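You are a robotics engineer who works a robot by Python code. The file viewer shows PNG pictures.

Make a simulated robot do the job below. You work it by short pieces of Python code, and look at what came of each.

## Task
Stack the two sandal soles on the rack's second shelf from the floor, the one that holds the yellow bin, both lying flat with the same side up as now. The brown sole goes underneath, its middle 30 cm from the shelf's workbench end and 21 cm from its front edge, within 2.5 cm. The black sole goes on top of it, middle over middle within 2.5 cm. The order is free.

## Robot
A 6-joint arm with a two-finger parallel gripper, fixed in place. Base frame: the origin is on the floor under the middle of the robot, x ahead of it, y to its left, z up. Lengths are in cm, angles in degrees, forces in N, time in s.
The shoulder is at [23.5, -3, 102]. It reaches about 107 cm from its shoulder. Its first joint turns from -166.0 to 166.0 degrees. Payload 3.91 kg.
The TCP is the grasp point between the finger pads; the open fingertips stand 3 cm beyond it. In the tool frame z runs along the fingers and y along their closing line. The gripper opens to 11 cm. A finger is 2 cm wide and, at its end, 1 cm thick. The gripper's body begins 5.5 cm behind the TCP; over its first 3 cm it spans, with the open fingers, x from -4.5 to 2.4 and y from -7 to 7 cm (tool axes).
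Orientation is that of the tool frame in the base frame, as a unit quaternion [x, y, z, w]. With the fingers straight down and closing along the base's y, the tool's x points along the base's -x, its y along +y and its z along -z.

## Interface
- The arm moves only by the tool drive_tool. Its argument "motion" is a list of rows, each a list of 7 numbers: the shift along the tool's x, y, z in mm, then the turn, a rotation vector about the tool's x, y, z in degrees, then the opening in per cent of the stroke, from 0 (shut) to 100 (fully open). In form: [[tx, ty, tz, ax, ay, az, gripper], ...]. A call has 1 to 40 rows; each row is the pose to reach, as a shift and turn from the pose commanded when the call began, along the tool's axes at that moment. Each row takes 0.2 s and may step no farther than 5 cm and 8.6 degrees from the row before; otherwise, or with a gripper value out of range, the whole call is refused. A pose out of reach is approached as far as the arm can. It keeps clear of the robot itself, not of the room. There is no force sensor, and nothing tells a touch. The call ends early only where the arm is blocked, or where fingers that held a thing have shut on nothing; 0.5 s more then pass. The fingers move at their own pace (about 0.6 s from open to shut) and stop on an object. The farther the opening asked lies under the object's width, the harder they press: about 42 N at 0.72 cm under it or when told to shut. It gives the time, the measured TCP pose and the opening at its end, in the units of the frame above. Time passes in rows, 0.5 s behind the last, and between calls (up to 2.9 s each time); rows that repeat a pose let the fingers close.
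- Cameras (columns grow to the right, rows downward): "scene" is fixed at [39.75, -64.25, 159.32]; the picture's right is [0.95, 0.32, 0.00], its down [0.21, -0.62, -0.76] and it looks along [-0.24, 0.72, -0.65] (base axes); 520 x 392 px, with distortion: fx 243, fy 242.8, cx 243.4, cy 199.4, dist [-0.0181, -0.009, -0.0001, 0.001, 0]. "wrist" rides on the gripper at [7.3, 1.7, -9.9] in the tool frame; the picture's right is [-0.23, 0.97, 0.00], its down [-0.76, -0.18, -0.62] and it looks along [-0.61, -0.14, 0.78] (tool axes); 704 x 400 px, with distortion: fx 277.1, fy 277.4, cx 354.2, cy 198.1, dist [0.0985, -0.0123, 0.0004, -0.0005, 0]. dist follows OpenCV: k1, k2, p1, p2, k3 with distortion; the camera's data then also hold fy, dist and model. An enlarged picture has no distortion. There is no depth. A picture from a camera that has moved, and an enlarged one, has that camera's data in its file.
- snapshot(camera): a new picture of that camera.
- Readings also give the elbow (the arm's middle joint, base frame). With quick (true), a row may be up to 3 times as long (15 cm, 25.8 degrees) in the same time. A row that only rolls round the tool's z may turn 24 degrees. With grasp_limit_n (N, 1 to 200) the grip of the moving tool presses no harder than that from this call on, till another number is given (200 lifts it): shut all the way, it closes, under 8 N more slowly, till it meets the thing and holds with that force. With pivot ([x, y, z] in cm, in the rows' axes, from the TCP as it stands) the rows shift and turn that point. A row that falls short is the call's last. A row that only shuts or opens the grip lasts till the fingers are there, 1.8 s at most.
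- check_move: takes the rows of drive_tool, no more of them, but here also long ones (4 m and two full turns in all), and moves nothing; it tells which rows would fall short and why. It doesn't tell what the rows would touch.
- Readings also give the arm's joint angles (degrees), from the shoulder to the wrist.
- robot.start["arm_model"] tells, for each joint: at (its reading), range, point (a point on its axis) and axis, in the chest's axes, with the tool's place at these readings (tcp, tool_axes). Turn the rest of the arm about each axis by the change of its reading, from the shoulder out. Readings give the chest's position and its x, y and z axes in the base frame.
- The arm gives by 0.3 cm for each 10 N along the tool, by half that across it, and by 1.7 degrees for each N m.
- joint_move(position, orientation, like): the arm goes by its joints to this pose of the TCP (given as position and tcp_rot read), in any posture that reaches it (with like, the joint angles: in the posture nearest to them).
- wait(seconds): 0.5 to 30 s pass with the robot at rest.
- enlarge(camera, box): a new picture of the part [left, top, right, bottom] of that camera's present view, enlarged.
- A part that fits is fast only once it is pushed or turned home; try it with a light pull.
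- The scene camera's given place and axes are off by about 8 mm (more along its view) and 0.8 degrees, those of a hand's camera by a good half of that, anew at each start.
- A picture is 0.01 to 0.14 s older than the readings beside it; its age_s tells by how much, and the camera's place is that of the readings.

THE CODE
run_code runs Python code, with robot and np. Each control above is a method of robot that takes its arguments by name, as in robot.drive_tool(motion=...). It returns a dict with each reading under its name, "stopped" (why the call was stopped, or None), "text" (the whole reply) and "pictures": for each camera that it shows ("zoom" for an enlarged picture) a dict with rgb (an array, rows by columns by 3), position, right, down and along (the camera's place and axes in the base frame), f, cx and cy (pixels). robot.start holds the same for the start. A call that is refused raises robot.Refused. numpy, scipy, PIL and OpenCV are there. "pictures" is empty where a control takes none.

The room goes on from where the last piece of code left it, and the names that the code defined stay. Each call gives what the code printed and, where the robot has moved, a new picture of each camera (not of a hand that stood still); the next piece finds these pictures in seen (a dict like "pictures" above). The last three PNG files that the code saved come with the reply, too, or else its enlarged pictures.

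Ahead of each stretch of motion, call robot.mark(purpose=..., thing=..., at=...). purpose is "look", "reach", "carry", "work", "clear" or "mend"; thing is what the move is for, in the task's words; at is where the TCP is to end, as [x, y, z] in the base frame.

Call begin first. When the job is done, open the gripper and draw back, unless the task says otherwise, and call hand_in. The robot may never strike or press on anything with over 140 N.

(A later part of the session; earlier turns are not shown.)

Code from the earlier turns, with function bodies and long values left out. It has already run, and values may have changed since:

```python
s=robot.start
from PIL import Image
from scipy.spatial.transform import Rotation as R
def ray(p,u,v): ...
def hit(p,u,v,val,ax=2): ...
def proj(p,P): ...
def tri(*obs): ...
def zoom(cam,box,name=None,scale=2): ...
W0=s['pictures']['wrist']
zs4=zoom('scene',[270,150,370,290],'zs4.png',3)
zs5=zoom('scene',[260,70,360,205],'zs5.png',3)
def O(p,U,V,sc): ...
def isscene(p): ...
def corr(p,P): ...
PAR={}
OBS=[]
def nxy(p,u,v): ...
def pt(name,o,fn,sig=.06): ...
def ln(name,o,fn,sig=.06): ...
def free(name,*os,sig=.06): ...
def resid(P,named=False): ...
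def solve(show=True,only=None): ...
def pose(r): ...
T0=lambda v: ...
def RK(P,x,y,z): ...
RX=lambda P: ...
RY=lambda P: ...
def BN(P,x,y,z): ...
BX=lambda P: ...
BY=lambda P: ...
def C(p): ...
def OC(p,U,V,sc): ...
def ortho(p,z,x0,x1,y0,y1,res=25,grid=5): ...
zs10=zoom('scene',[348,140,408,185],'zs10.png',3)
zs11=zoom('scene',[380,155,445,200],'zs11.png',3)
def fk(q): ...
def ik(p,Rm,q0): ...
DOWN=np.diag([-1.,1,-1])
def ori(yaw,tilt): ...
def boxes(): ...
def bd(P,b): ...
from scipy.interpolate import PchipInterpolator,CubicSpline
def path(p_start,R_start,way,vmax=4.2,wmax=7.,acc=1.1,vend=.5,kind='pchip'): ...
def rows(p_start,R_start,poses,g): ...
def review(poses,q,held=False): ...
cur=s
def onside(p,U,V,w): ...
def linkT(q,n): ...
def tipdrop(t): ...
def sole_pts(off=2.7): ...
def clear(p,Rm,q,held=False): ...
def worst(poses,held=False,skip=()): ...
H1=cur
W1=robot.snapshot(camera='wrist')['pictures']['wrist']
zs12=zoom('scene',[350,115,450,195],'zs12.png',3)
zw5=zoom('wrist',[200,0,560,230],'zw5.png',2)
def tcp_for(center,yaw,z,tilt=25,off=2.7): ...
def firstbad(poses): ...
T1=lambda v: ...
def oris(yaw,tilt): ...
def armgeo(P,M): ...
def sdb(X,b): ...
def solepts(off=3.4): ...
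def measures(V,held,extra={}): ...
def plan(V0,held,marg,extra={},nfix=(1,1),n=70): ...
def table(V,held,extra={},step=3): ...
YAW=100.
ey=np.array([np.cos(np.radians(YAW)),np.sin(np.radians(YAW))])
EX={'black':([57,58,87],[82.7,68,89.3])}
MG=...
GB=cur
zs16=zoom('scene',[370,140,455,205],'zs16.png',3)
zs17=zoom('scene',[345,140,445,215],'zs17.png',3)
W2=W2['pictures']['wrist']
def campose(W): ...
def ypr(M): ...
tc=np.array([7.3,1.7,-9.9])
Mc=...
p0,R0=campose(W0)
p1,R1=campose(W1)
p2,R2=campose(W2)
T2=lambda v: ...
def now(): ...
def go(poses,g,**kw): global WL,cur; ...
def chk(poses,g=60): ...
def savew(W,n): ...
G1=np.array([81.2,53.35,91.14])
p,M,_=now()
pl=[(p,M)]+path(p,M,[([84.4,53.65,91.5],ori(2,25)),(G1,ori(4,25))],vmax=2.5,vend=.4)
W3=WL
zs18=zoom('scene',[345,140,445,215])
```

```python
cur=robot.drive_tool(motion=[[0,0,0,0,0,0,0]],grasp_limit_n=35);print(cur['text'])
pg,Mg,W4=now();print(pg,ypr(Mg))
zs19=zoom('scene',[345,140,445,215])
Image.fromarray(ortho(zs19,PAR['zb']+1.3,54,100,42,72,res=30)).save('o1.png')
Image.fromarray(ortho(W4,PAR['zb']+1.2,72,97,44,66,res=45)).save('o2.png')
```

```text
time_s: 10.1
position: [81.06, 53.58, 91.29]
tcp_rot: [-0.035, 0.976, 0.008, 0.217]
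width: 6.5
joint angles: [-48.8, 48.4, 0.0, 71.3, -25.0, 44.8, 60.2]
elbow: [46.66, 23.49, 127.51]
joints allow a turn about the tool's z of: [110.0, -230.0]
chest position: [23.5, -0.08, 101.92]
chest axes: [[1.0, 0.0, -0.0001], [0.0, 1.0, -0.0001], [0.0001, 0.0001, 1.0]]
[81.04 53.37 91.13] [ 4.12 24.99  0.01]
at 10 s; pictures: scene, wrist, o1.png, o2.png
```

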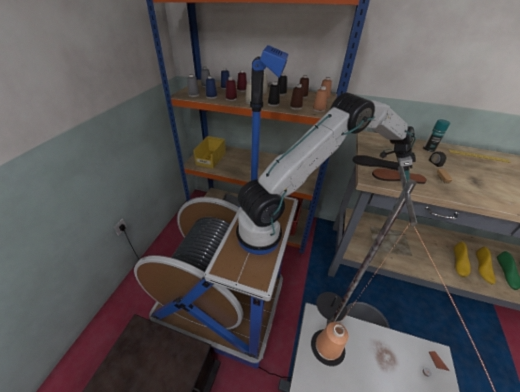

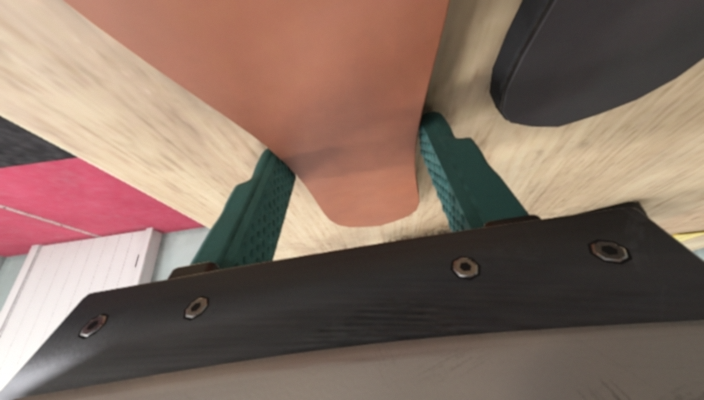

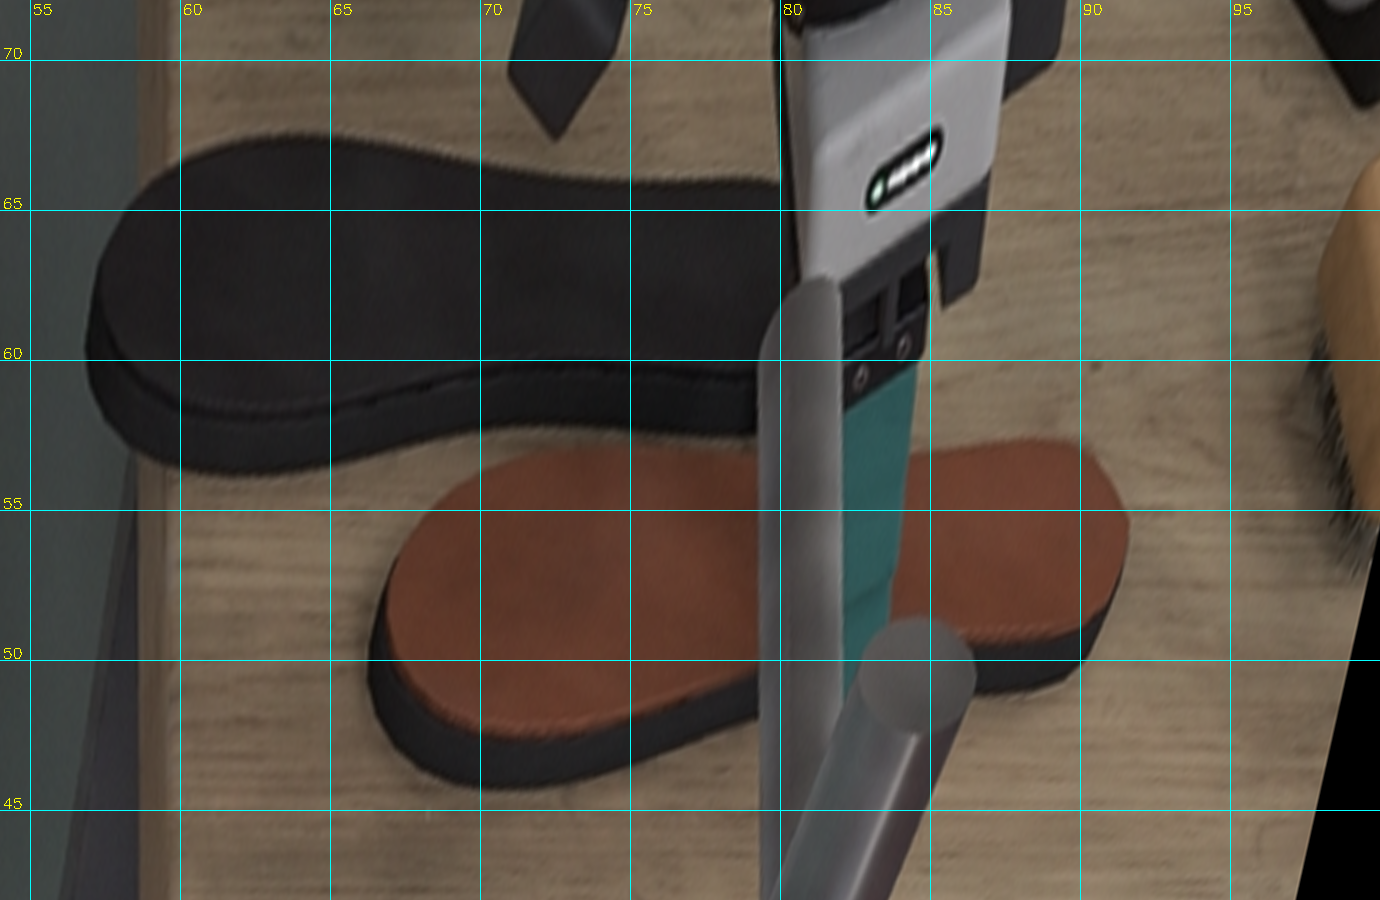

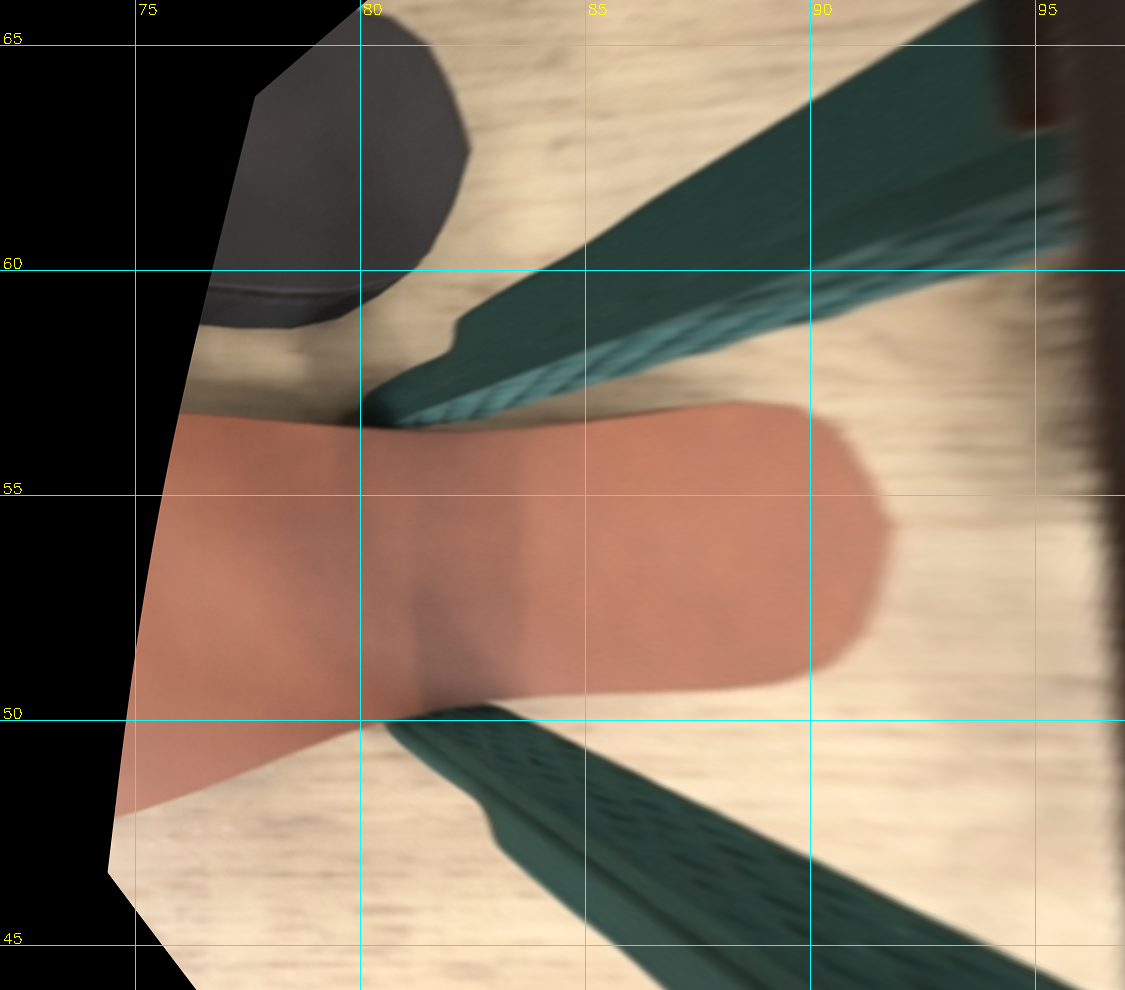

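```python
def timed(V,vmax=4.,wmax=6.5,acc=1.1,vend=.5):
    V=np.array(V,float);V=CubicSpline(np.arange(len(V)),V)(np.linspace(0,len(V)-1,1500))
    M=oris(V[:,3],V[:,4]);g=armgeo(V[:,:3],M)
    dr=np.hypot(np.diff(V[:,3]),np.diff(V[:,4]))
    L=np.r_[0,np.cumsum(np.max([np.linalg.norm(np.diff(V[:,:3],axis=0),axis=1),dr*vmax/wmax,np.abs(np.diff(g['j5']))*vmax/9],axis=0)+1e-9)]
    n=1
    while True:
        k=np.arange(n);st=np.minimum(vmax,np.minimum(acc*(k+.7),vend+acc*.8*(n-1-k)))
        if st.sum()>=L[-1]: break
        n+=1
    u=np.cumsum(st)/st.sum()*L[-1];Wv=np.stack([np.interp(u,L,V[:,i]) for i in range(5)],1)
    return [(v[:3],ori(*v[3:])) for v in Wv]
solepts.__defaults__=(2.7,)
TGT=RK(PAR,-PAR['eo']-30,PAR['bo']+21,0)[:2];print(TGT)
E1=np.r_[TGT+1.8*ey,PAR['z2']+3.3]
V0=[[*pg,4.1,25],[81,53.3,95,4.1,25],[76,51,98,6,25],[62,45,98,15,25],[46,43,94,30,25],[40,44,80,45,25],[33,50,70,65,25],[24,62,68,85,25],[17,75,66.5,97,25],[E1[0]+.3,E1[1]-1.5,65.8,YAW,25],[*E1[:2],64.2,YAW,25],[*E1,YAW,25]]
MG['bench']=lambda V:np.interp(V[:,0],[74,81],[4.5,-1]);MG['s2']=lambda V:np.interp(V[:,1],[62,78,82,83],[4.5,2,1,-1])
VB=plan(V0,True,MG,EX,nfix=(2,2));table(VB,True,EX)
print(chk([(v[:3],ori(*v[3:])) for v in VB[2::2]]+[(E1,ori(YAW,25))]))
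robot.mark(purpose='carry',thing='brown sole',at=list(map(float,E1)))
go(timed(VB[:6]),0,grasp_limit_n=200)
W5=WL
Image.fromarray(((W5['rgb']*.5+W4['rgb']*.5)).astype(np.uint8)).resize((1408,800),Image.BICUBIC).save('w.png')
z=zoom('scene',[345,125,445,200],'z.png',2)
```

```text
[14.46 81.09]
['post', 's3', 's2', 'bench', 'stand', 'black', 'mast', 'j1', 'j2', 'j5', 'j6']
0 [81.  53.4 91.1  4.1 25. ] [ 20.7  20.8  36.3  -0.2  39.8  -1.   46.  -48.8  48.3 -25.   44.7]
3 [79.2 52.9 94.6  5.7 25.2] [ 19.9  20.   38.2   3.3  38.5   2.2  37.8 -49.5  43.8 -24.5  45.4]
6 [74.8 51.9 96.6  9.6 25.8] [ 16.8  17.1  38.    5.1  34.7   4.1  29.1 -51.5  37.4 -25.7  42.2]
9 [69.2 50.7 97.7 14.7 26.7] [ 13.4  13.6  37.3   6.   29.8   5.3  22.6 -54.4  30.6 -27.9  37.8]
12 [63.3 49.4 98.2 20.2 27.6] [ 10.6  10.6  36.8   6.7  24.8   6.2  19.1 -57.9  24.5 -30.7  33.7]
15 [57.5 48.2 97.9 25.8 28.4] [  7.9   8.   36.3   6.8  20.1   6.7  15.2 -61.8  19.5 -34.2  29.8]
18 [52.2 47.1 96.8 31.  28.8] [  6.6   6.8  35.    6.   15.9   6.   11.1 -65.9  16.2 -38.7  26.1]
21 [47.9 46.3 94.3 35.2 28.6] [  6.2   7.5  32.5   4.4  12.2   5.1   7.5 -69.5  15.6 -44.8  22.5]
24 [45.2 45.9 90.2 37.5 27.3] [  6.6   9.1  28.7   5.4   9.2   6.4   5.2 -71.8  18.6 -52.9  18.9]
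27 [43.8 46.  84.7 37.7 25. ] [  6.5  12.4  22.8   6.9   8.4   9.2   4.1 -72.9  24.9 -63.2  15.8]
30 [42.4 46.1 78.9 36.9 22.4] [  6.3  14.8  16.9   8.3   8.6  14.5   3.5 -74.1  32.1 -74.3  13.8]
33 [39.7 46.  74.  36.  20.1] [  6.3  15.9  12.   11.1   8.6  19.7   4.2 -76.9  38.1 -84.3  13.1]
36 [35.9 46.1 70.5 36.  18.5] [  6.2  16.9   9.1  15.    8.6  23.8   3.5 -81.   42.5 -90.9  13. ]
39 [32.4 46.7 68.6 37.8 17.9] [  6.1  16.4   7.2  18.7   8.9  26.3   4.7 -85.2  45.  -92.7  13.1]
42 [29.7 48.4 68.2 41.5 18. ] [  5.9  15.4   5.4  21.7  10.1  27.    3.9 -88.3  46.1 -90.   13. ]
45 [27.7 51.3 68.4 46.3 18.7] [  6.   13.8   4.4  24.   12.4  26.6   3.6 -90.3  47.  -83.1  13. ]
48 [26.3 55.5 68.6 51.2 19.6] [  6.9  11.2   4.6  25.9  16.1  26.    3.5 -91.7  48.9 -71.9  13.2]
51 [24.9 60.6 68.3 56.3 20.6] [  8.3   8.    4.5  27.2  20.7  26.2   4.5 -92.5  52.1 -59.7  13.9]
54 [23.4 65.5 67.6 62.8 21.8] [  9.5   5.4   4.1  28.5  25.   27.6   3.7 -93.3  55.9 -49.9  14.3]
57 [21.4 69.8 66.7 71.2 23.1] [ 12.5   3.9   3.4  30.4  26.4  29.5   2.9 -94.1  59.9 -41.1  13.5]
60 [19.2 73.7 65.7 80.6 24.4] [ 15.2   3.1   2.6  32.6  27.3  32.    2.2 -94.8  63.9 -26.9  12.9]
63 [16.8 77.7 64.9 89.8 25. ] [ 17.8   2.9   1.9  35.1  27.3  35.2   1.7 -95.3  68.8  -8.8  15.4]
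66 [14.9 81.3 64.1 97.1 25.1] [ 19.1   2.8   1.1  36.3  26.5  36.1   1.4 -95.6  74.1   1.7  20.6]
69 [ 14.1  82.9  62.8 100.   25. ] [ 19.1   3.4  -0.2  36.9  25.1  35.9   1.2 -95.8  78.    4.5  23.5]
every row is in reach
t 11.8 width 6.5 q [-50.7, 39.7, 0.0, 80.1, -24.9, 43.6, 58.5] stopped None
at [76.51 52.43 95.95] [ 7.92 25.45  0.15] err [ 0.01  0.13 -0.12] [ 0.12  0.18 -0.17]
at 12 s; pictures: scene, wrist, w.png, z.png
```

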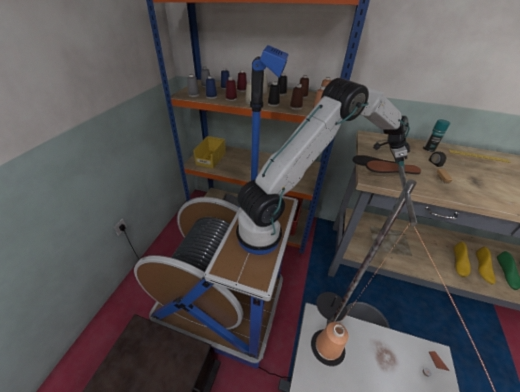

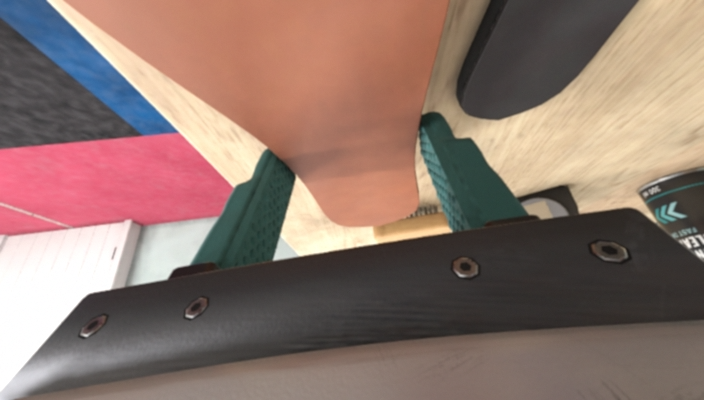

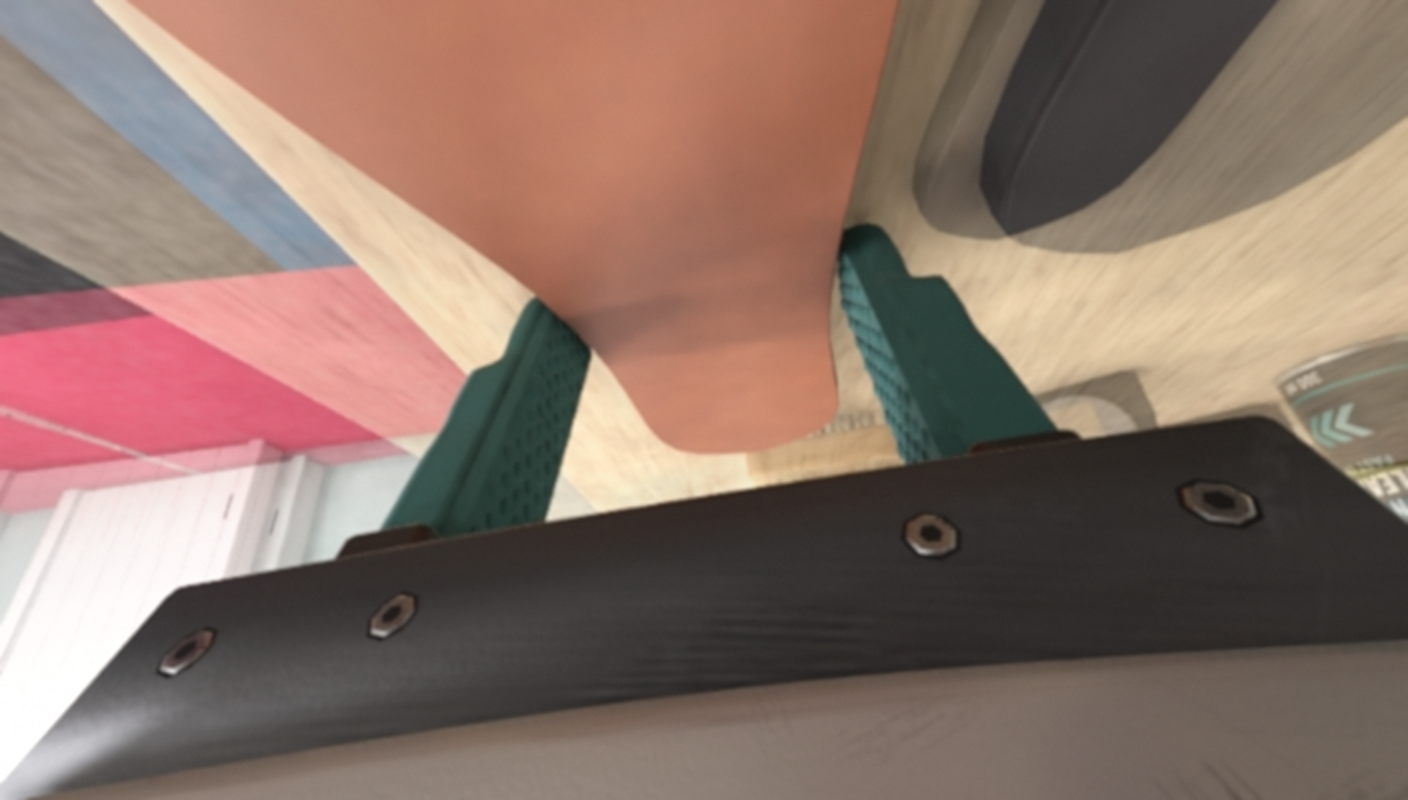

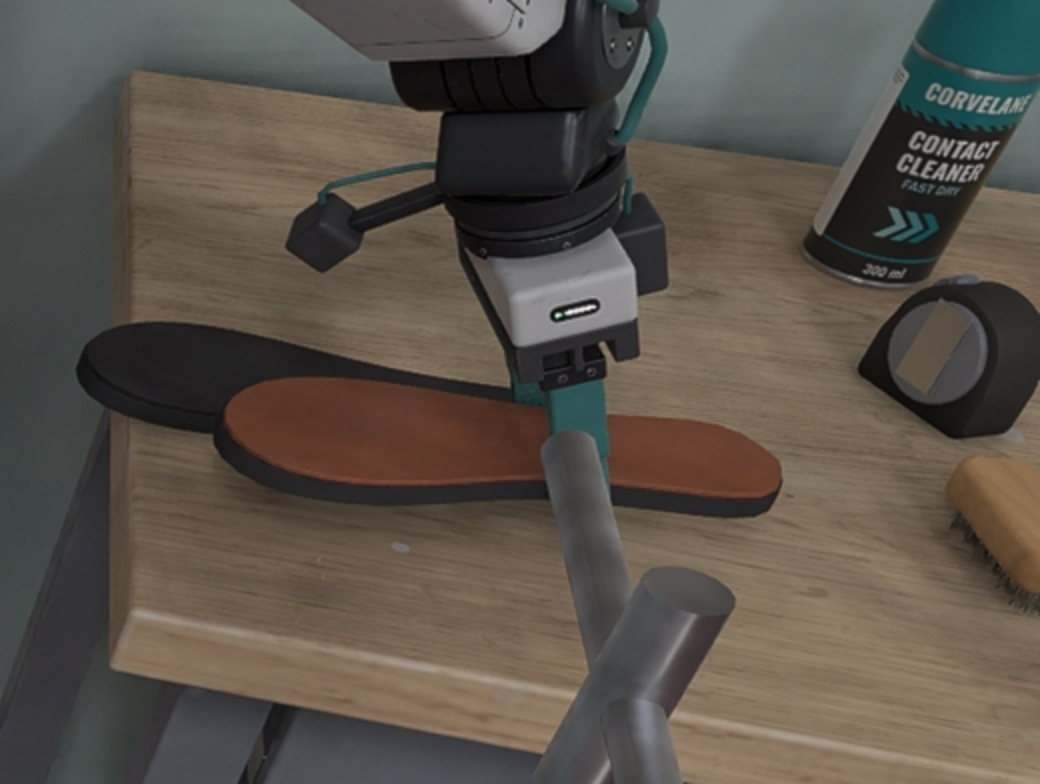

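```python
pl=timed(VB[5:49]);print(len(pl));t=chk(pl,0);print(t)
assert 'every row' in t
go(pl,0)
W6=WL;savew(W6,'w.png')
zs20=zoom('scene',[220,70,380,220],'z.png',3)
```

```text
23
every row is in reach
t 17.0 width 6.5 q [-91.3, 48.5, 0.0, 112.7, -74.5, 12.9, 112.3] stopped None
at [26.46 55.05 68.51] [51.47 19.64  0.04] err [ 0.2  -0.44 -0.07] [ 0.08 -0.01  0.28]
at 17 s; pictures: scene, wrist, w.png, z.png
```

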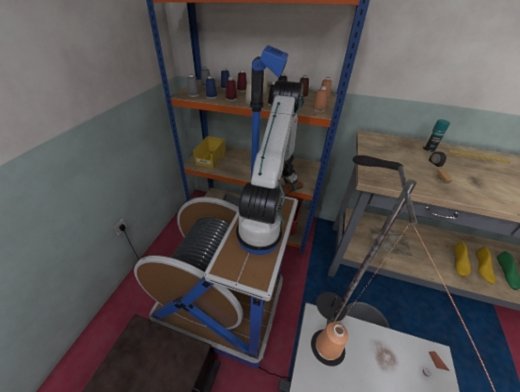

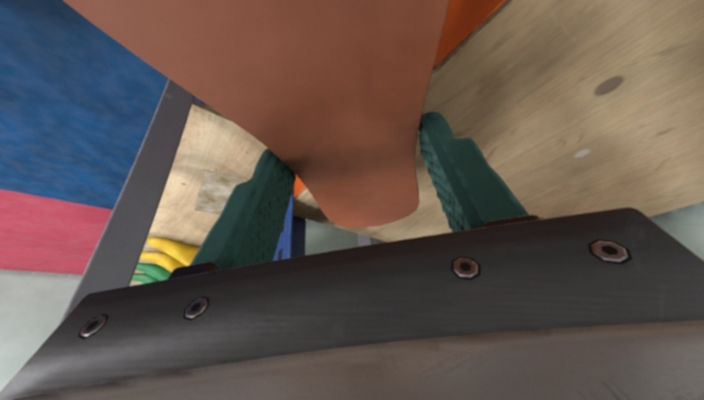

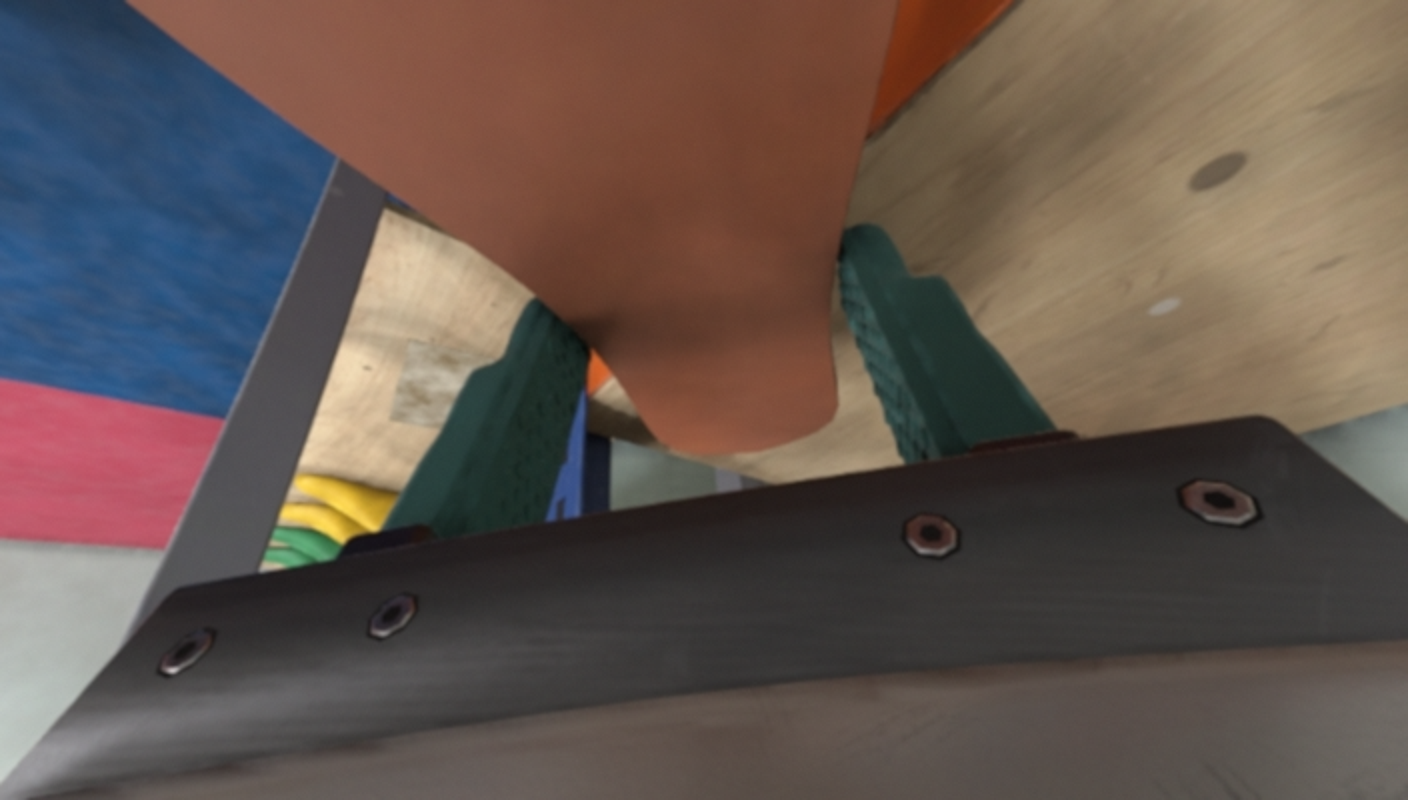

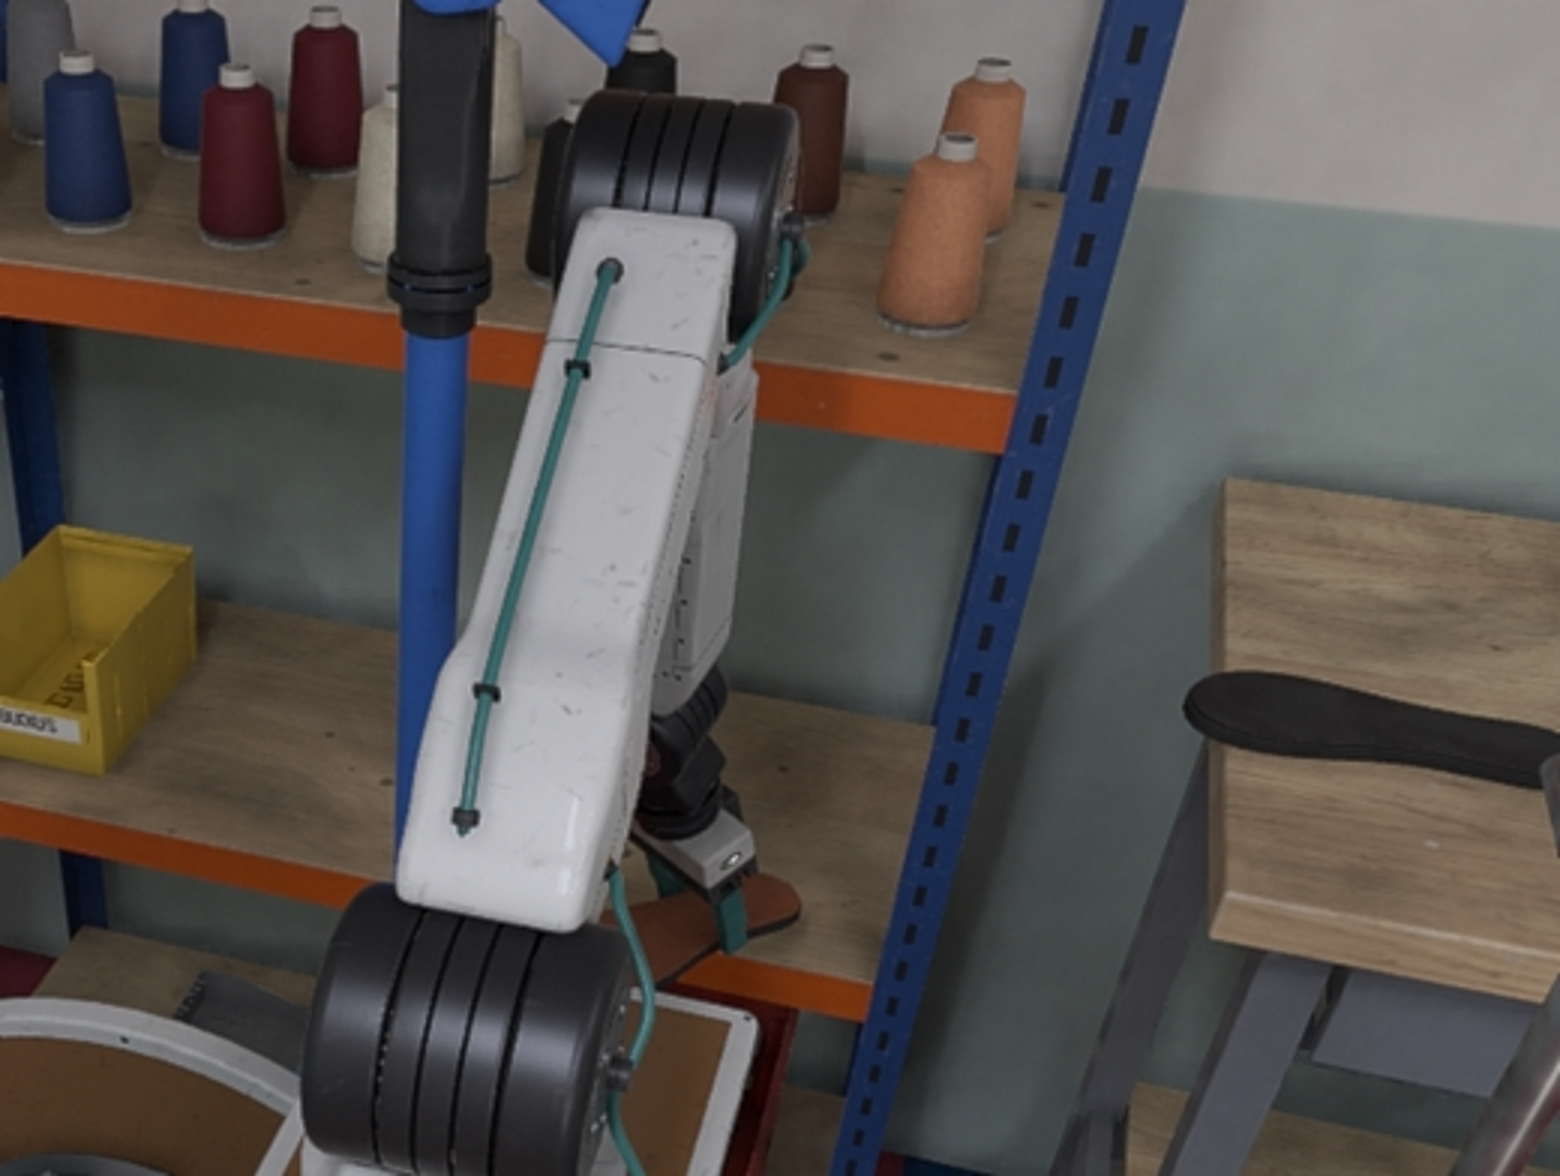

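```python
print('knot',tri(OC(zs4,447,239,3),OC(W6,1218,171,2)),tri(OC(zs5,521,946,3),OC(W6,1218,171,2)))
print('spot',tri(OC(zs4,505,201,3),OC(W6,1164,306,2)))
print('front',[hit(*OC(W6,U,V,2),PAR['z2']) for U,V in[(1015,2),(870,137),(592,394)]])
print('end',[hit(*OC(W6,U,V,2),PAR['z2']) for U,V in[(612,438),(770,483)]],'back',[hit(*OC(W6,U,V,2),PAR['z2']) for U,V in[(1300,433),(1405,405)]])
def onshelf(name,*os):
    free(name,*os);PAR.pop(name+'z');n=len(os)
    OBS[-n:]=[o[:4]+((lambda P:np.array([P[name+'x'],P[name+'y'],P['z2']])),np.radians(.04 if isscene(o[2]) else .2)) for o in OBS[-n:]]
onshelf('k1',O(zs4,447,239,3),O(W6,1218,171,2));onshelf('k2',O(zs4,505,201,3),O(W6,1164,306,2))
for U,V in[(1015,2),(870,137),(592,394)]: ln('s2topw',O(W6,U,V,2),lambda P:(RK(P,0,P['bo'],P['z2']),RX(P)),.25)
for U,V in[(612,438),(770,483)]: ln('s2endw',O(W6,U,V,2),lambda P:(RK(P,-P['eo'],0,P['z2']),RY(P)),.25)
for U,V in[(1300,433),(1405,405)]: ln('s2backw',O(W6,U,V,2),lambda P:(RK(P,0,P['rd'],P['z2']),RX(P)),.25)
solve()
TGT=RK(PAR,-PAR['eo']-30,PAR['bo']+21,0)[:2];print(TGT)
```

```text
knot (array([17.89, 69.39, 60.79]), [0.06624962350844707, 0.0662496235084468]) (array([17.91, 69.29, 60.83]), [0.03820399076285345, 0.03820399076283631])
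spot (array([21.09, 77.76, 59.74]), [0.07561563147942434, 0.07561563147941233])
front [array([19.41, 60.29, 59.52]), array([23.69, 60.25, 59.52]), array([40.84, 60.27, 59.52])]
end [array([44.34, 63.54, 59.52]), array([44.45, 76.61, 59.52])] back [array([ 20.66, 101.18,  59.52]), array([ 16.31, 101.6 ,  59.52])]
srx=-0.79±0.08, stx=-0.87±0.11, sry=-0.85±0.06, sty=0.14±0.22, srz=-0.56±0.06, stz=-0.46±0.19, wrx=-0.06±0.05, wtx=-0.02±0.03, wry=0.50±0.09, wty=0.27±0.05, wrz=0.04±0.08, wtz=0.97±0.07, fw=0.96±0.02, fz=2.95±0.07, br=8.51±0.04, bz=87.09±0.19, ba=2.19±0.29, rx=44.92±0.09, ry=59.98±0.09, ra=0.22±0.13, rw=99.66±0.30, pw=3.80±0.07, z2=59.57±0.12, z3=109.48±0.11, z4=159.42±0.16, bh=4.12±0.09, rd=41.35±0.34, bo=0.31±0.08, eo=0.39±0.10, bx=60.08±0.13, by=41.03±0.08, bang=0.13±0.19, zb=87.82±0.10, bt=3.75±0.13, bd=61.01±0.73, k1x=17.74±0.06, k1y=71.12±0.20, k2x=21.12±0.08, k2y=78.09±0.24
rms 0.6109369884291395 [('s2bot', np.float64(2.1))]
[14.44 81.17]
at 17 s; pictures: none, as the robot has not moved
```

```python
def retarget(V,end=None):
    p,M,_=now();V=np.array(V,float);a=np.linspace(0,1,len(V))[:,None]
    d0=np.r_[p,ypr(M)[:2]]-V[0];d1=0 if end is None else np.array(end)-V[-1]
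    return V+(1-a)**2*d0+a**3*d1
E1=np.r_[TGT+1.8*ey,PAR['z2']+3.3]
V=retarget(VB[48:],[*E1[:2],E1[2]+.5,YAW,25]);table(V,True,step=2)
pl=timed(V,vmax=3,vend=.35);t=chk(pl,0);print(len(pl),t);worst(pl)
assert 'every row' in t
go(pl,0)
W7=WL;savew(W7,'w.png')
zs21=zoom('scene',[220,70,380,220],'z.png',2)
```

```text
['post', 's3', 's2', 'bench', 'stand', 'mast', 'j1', 'j2', 'j5', 'j6']
0 [26.5 55.  68.5 51.5 19.6] [  6.7  11.5   4.5  25.7  15.6   3.6 -91.4  48.7 -74.9  12.9]
2 [25.5 58.5 68.4 54.7 20.3] [  8.    9.4   4.5  26.6  18.7   4.1 -92.1  50.7 -65.7  13.3]
4 [24.6 62.  68.1 58.5 21. ] [  8.4   7.2   4.3  27.4  21.9   4.3 -92.7  53.2 -57.5  13.8]
6 [23.5 65.3 67.6 62.9 21.8] [  9.4   5.6   4.   28.4  24.8   3.8 -93.2  55.8 -50.9  14. ]
8 [22.2 68.3 67.  68.3 22.7] [ 11.2   4.4   3.6  29.6  26.    3.2 -93.8  58.4 -44.9  13.6]
10 [20.7 71.  66.4 74.3 23.6] [ 13.5   3.6   3.2  31.   26.7   2.7 -94.3  61.  -37.5  13. ]
12 [19.2 73.6 65.8 80.6 24.4] [ 15.1   3.1   2.7  32.6  27.3   2.3 -94.7  63.8 -27.   12.8]
14 [17.6 76.3 65.3 86.8 24.9] [ 16.7   2.8   2.3  34.3  27.4   1.9 -95.1  66.8 -14.3  14.1]
16 [16.1 79.1 64.9 92.6 25.1] [ 19.    2.9   1.9  35.6  27.2   1.6 -95.4  70.3  -4.1  17.1]
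18 [14.9 81.4 64.4 97.1 25.1] [ 19.1   2.7   1.4  36.3  26.6   1.4 -95.6  73.8   1.7  20.8]
20 [14.2 82.7 63.8 99.6 25. ] [ 19.1   2.9   0.8  36.8  25.7   1.2 -95.8  76.7   4.1  23.4]
21 [ 14.1  82.9  63.4 100.   25. ] [ 19.1   3.1   0.4  36.9  25.3   1.2 -95.8  77.5   4.4  23.8]
14 every row is in reach
rows 14 minJ6 13.0 max dq [ 1.  3.  0.  7.  9.  3. 13.] [(0.7, ('tips', 's2')), (2.5, ('fore', 's3')), (2.5, ('root', 's3')), (7.6, ('cam', 's2')), (7.8, ('body', 's2')), (8.3, ('body', 'post'))]
t 20.2 width 6.5 q [-95.8, 77.6, 0.0, 53.6, 3.9, 24.2, -7.4] stopped None
at [14.24 82.87 63.15] [99.92 24.65 -0.07] err [ 0.11 -0.07 -0.21] [-0.33 -0.13 -0.08]
at 20 s; pictures: scene, wrist, w.png, z.png
```

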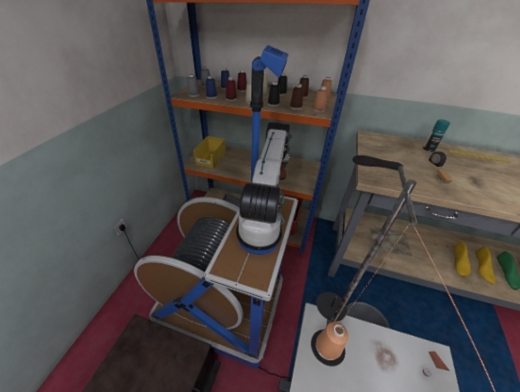

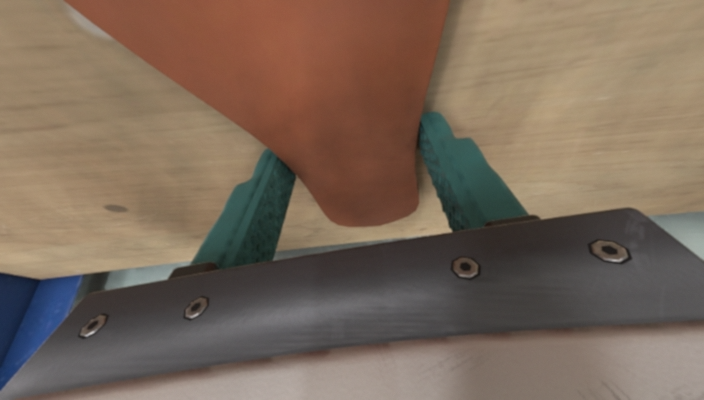

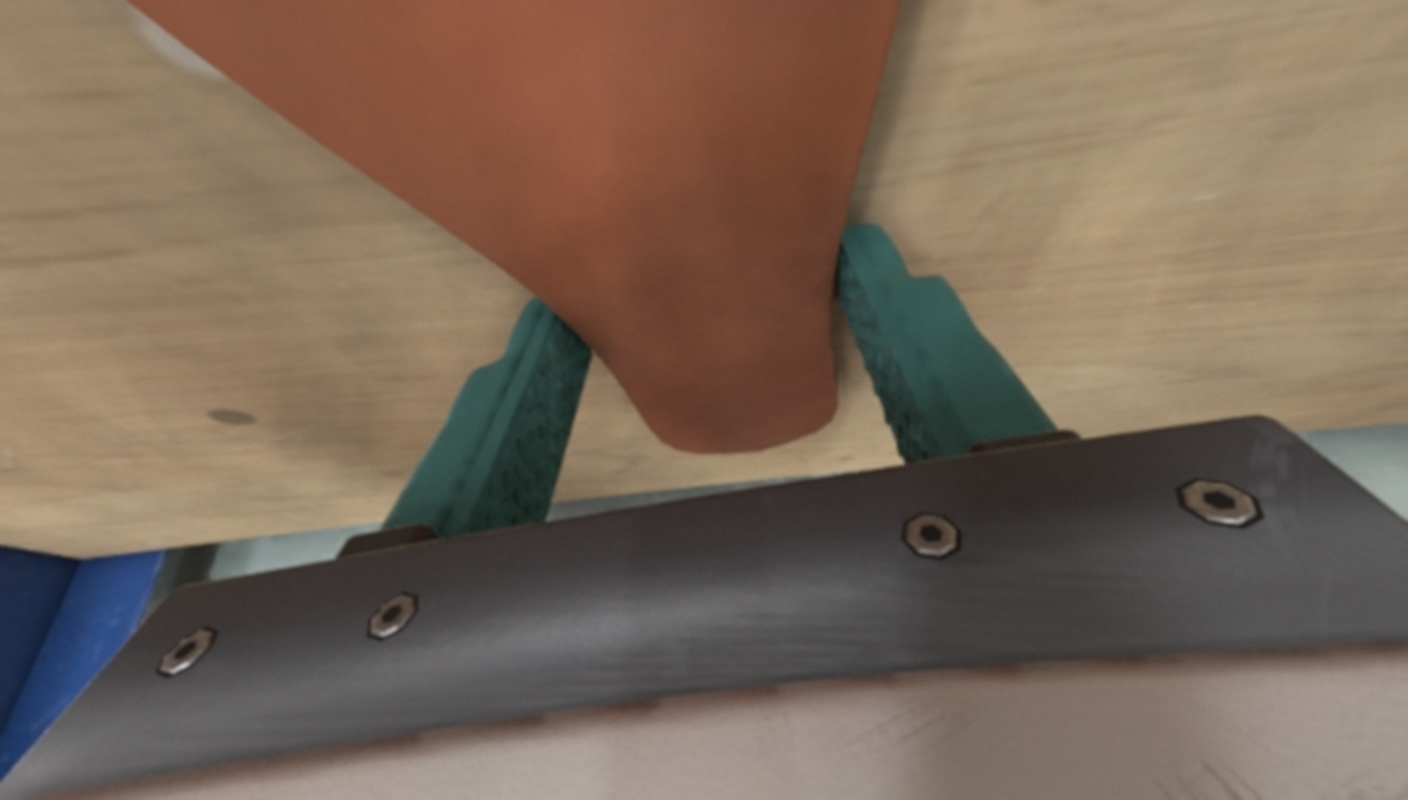

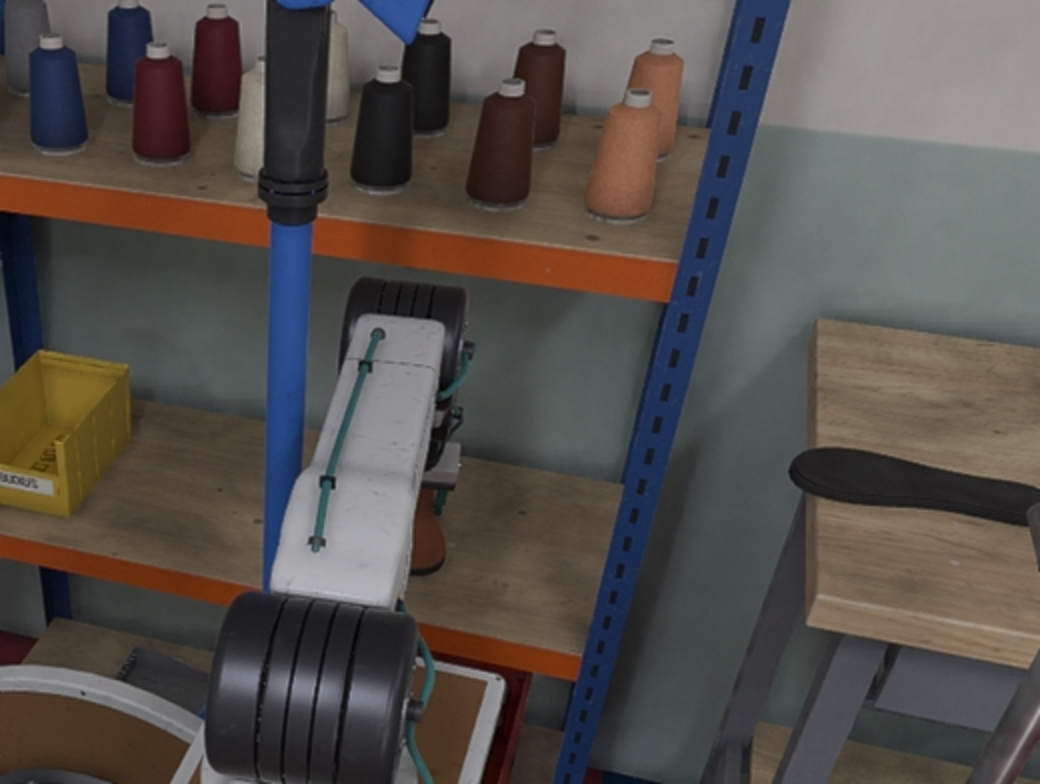

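```python
print('knot3',tri(OC(zs4,620,149,3),OC(W7,231,416,2)))
print('spot',tri(OC(zs4,505,201,3),OC(W6,1164,306,2),OC(W7,185,42,2)))
print('corner',hit(*OC(W7,80,559,2),PAR['z2']),[hit(*OC(W7,U,V,2),PAR['z2']) for U,V in[(560,501),(1400,423)]])
onshelf('k3',O(zs4,620,149,3),O(W7,231,416,2))
for U,V in[(80,559),(560,501),(1400,423)]: ln('s2backw',O(W7,U,V,2),lambda P:(RK(P,0,P['rd'],P['z2']),RX(P)),.2)
for U,V in[(80,559),(2,545)]: ln('s2endw',O(W7,U,V,2),lambda P:(RK(P,-P['eo'],0,P['z2']),RY(P)),.2)
solve()
z=zoom('scene',[340,135,425,200]);Image.fromarray(ortho(z,PAR['zb']+1.25,54,90,52,72,res=35)).save('o1.png')
```

```text
knot3 (array([29.02, 89.21, 59.59]), [0.018176401520106373, 0.01817640152010726])
spot (array([21.16, 78.13, 59.61]), [0.04685085359738314, 0.098173916286286, 0.12617896284165298])
corner [ 44.44 101.43  59.57] [array([ 22.19, 101.43,  59.57]), array([-20.25, 101.63,  59.57])]
srx=-0.78±0.07, stx=-0.86±0.10, sry=-0.86±0.06, sty=0.15±0.20, srz=-0.56±0.06, stz=-0.47±0.18, wrx=-0.06±0.05, wtx=-0.02±0.03, wry=0.50±0.08, wty=0.27±0.05, wrz=0.03±0.07, wtz=0.97±0.06, fw=0.96±0.02, fz=2.95±0.07, br=8.51±0.04, bz=87.08±0.18, ba=2.19±0.29, rx=44.91±0.08, ry=59.98±0.09, ra=0.21±0.12, rw=99.67±0.29, pw=3.81±0.06, z2=59.59±0.10, z3=109.50±0.10, z4=159.43±0.15, bh=4.12±0.09, rd=41.44±0.23, bo=0.30±0.08, eo=0.41±0.09, bx=60.08±0.13, by=41.03±0.08, bang=0.13±0.19, zb=87.83±0.10, bt=3.75±0.13, bd=61.03±0.72, k1x=17.74±0.06, k1y=71.08±0.17, k2x=21.12±0.07, k2y=78.05±0.21, k3x=29.01±0.11, k3y=89.20±0.14
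rms 0.6041347579112614 [('s2bot', np.float64(2.0))]
at 20 s; pictures: o1.png
```

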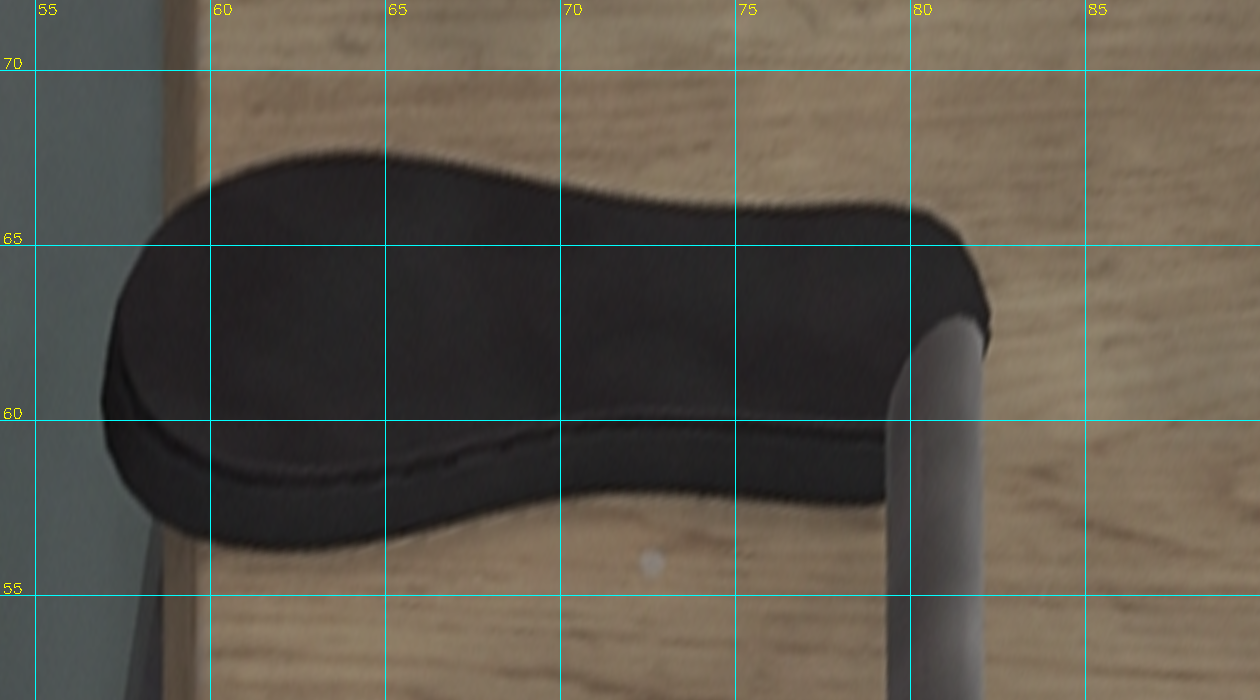

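```python
TGT=RK(PAR,-PAR['eo']-30,PAR['bo']+21,0)[:2]
E1=np.r_[TGT+1.8*ey,PAR['z2']+3.28];print(E1)
go([(E1,ori(YAW,25))]*3,[0,0,95])
W8=WL
Image.fromarray(ortho(W8,PAR['z2']+1.25,2,28,72,100,res=35)).save('o2.png')
G2=np.array([71.7,63.0,91.13]);HV=np.array([68.5,62.6,96.8])
p,M,_=now()
V0=[[*p,YAW,25],[p[0],p[1]-.1,65.3,YAW,25],[14.8,80,65.8,YAW,25],[17,75,66.5,97,25],[24,62,68,85,25],[33,50,70,65,25],[40,44,80,45,25],[46,43,92,30,25],[56,45,98,15,25],[64,52,99,5,25],[67,60,98.5,0,25],[*HV,0,25]]
MR=dict(MG);MR['bench']=5;MR['black']=4;MR['s2']=lambda V:np.interp(V[:,1],[62,78,81.5,83],[5,2.8,2.2,-1]);MR['s3']=lambda V:np.interp(V[:,1],[60,75],[5,2.8])
VR=plan(V0,False,MR,EX,nfix=(2,2));table(VR,False,EX)
pl=timed(VR,vmax=4.5,wmax=7.5);print(len(pl));print(chk(pl[:40],95));worst(pl)
```

```text
[14.11 82.93 62.87]
t 21.3 width 10.46 q [-95.8, 77.7, 0.0, 53.8, 4.2, 23.4, -7.6] stopped None
at [14.12 82.79 62.94] [99.83 25.1  -0.06] err [ 0.01 -0.14  0.07] [ 0.11 -0.04 -0.17]
['post', 's3', 's2', 'bench', 'stand', 'black', 'mast', 'j1', 'j2', 'j5', 'j6']
0 [ 14.1  82.8  62.9 100.   25. ] [ 19.1   3.3   0.1  36.9  25.2  36.    1.2 -95.8  77.7   4.5  23.4]
3 [14.8 81.6 64.8 98.5 25.2] [ 19.    2.6   2.   36.3  26.8  36.    1.4 -95.6  73.7   3.4  21.2]
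6 [16.4 78.9 65.5 94.3 25.3] [ 18.6   2.8   2.7  35.1  27.6  34.8   2.  -95.   69.3  -1.   16.7]
9 [18.2 75.6 65.9 88.3 24.5] [ 15.9   2.8   3.1  33.7  27.8  33.2   2.5 -94.5  65.4 -11.1  13.6]
12 [19.9 72.3 66.5 81.  23. ] [ 14.2   3.1   3.6  31.9  27.4  30.8   2.9 -94.1  62.  -23.2  13. ]
15 [21.8 68.8 67.1 73.  21.3] [ 11.9   3.9   4.3  30.   26.4  28.9   3.5 -93.5  58.7 -33.1  13.5]
18 [23.9 65.2 67.8 64.8 20.3] [  8.9   5.2   5.   27.9  25.   26.8   4.6 -92.4  55.5 -42.2  13.8]
21 [26.5 61.6 68.6 57.1 19.7] [  6.5   6.9   5.7  25.5  23.2  24.5   6.3 -90.7  52.4 -50.8  14. ]
24 [29.4 58.  69.4 50.3 19.2] [  6.3   8.7   6.5  22.8  20.6  22.3   7.2 -88.3  49.5 -57.2  13.9]
27 [32.7 54.7 70.4 44.9 18.6] [  7.3  10.6   7.5  19.9  18.   20.5   8.1 -85.1  46.6 -61.2  13.6]
30 [35.8 51.6 71.8 40.9 18.2] [  7.3  12.5   9.6  17.   14.9  19.6   4.9 -81.6  43.4 -63.8  13.1]
33 [38.5 48.9 74.  38.1 18.4] [  6.3  13.2  12.6  14.6  12.6  19.1   3.6 -78.4  39.5 -65.3  13. ]
36 [40.8 46.7 76.8 36.  19.2] [  6.   13.9  16.1  12.6  11.4  17.7   3.6 -75.5  35.  -64.1  13.5]
39 [42.8 45.3 80.1 33.3 20.4] [  6.6  14.5  19.5  10.9  11.5  16.7   3.7 -73.3  30.3 -59.1  15.1]
42 [44.9 44.9 83.7 29.7 21.9] [  6.9  13.3  22.9   9.8  13.2  15.1   5.5 -71.5  26.2 -52.3  18.3]
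45 [47.1 45.2 87.4 25.5 23.3] [  6.6  10.2  26.1   8.2  15.8  12.5   7.  -70.   23.  -46.2  22.6]
48 [49.5 45.8 90.8 21.4 24.3] [  6.7   7.8  29.2   6.1  19.    9.5   8.7 -68.3  21.1 -41.1  27.3]
51 [52.3 46.8 93.7 17.7 24.8] [  6.8   7.4  32.1   5.   22.6   6.7  10.6 -66.4  20.6 -36.9  31.7]
54 [55.5 48.1 95.8 14.5 25. ] [  6.    6.3  34.7   5.3  26.2   5.3  12.7 -64.3  21.9 -33.5  35.7]
57 [59.  50.  97.2 11.7 24.9] [  6.9   7.   36.9   6.1  30.    5.   14.8 -62.2  24.8 -30.9  39.4]
60 [62.3 52.5 98.   8.7 24.8] [  6.7   6.8  38.9   6.8  33.9   5.5  16.2 -60.8  29.  -28.9  43.4]
63 [64.9 55.7 98.3  5.1 24.8] [  6.    6.1  40.6   7.2  37.8   5.9  18.1 -60.5  34.1 -27.6  48.2]
66 [66.8 59.3 98.1  1.6 24.9] [  7.2   7.2  41.6   7.   40.7   5.7  21.4 -60.8  40.  -26.9  53.2]
69 [68.5 62.6 96.8  0.  25. ] [  7.1   7.1  41.5   5.7  41.7   4.4  31.6 -61.   46.3 -26.2  56.8]
27
every row is in reach
rows 27 minJ6 13.0 max dq [ 3.  5.  0.  9.  9.  5. 15.] [(0.9, ('tips', 's2')), (2.4, ('fore', 's3')), (2.6, ('root', 's3')), (5.2, ('tips', 'bench')), (5.7, ('cam', 'post')), (5.7, ('cam', 's3'))]
at 21 s; pictures: scene, wrist, o2.png
```

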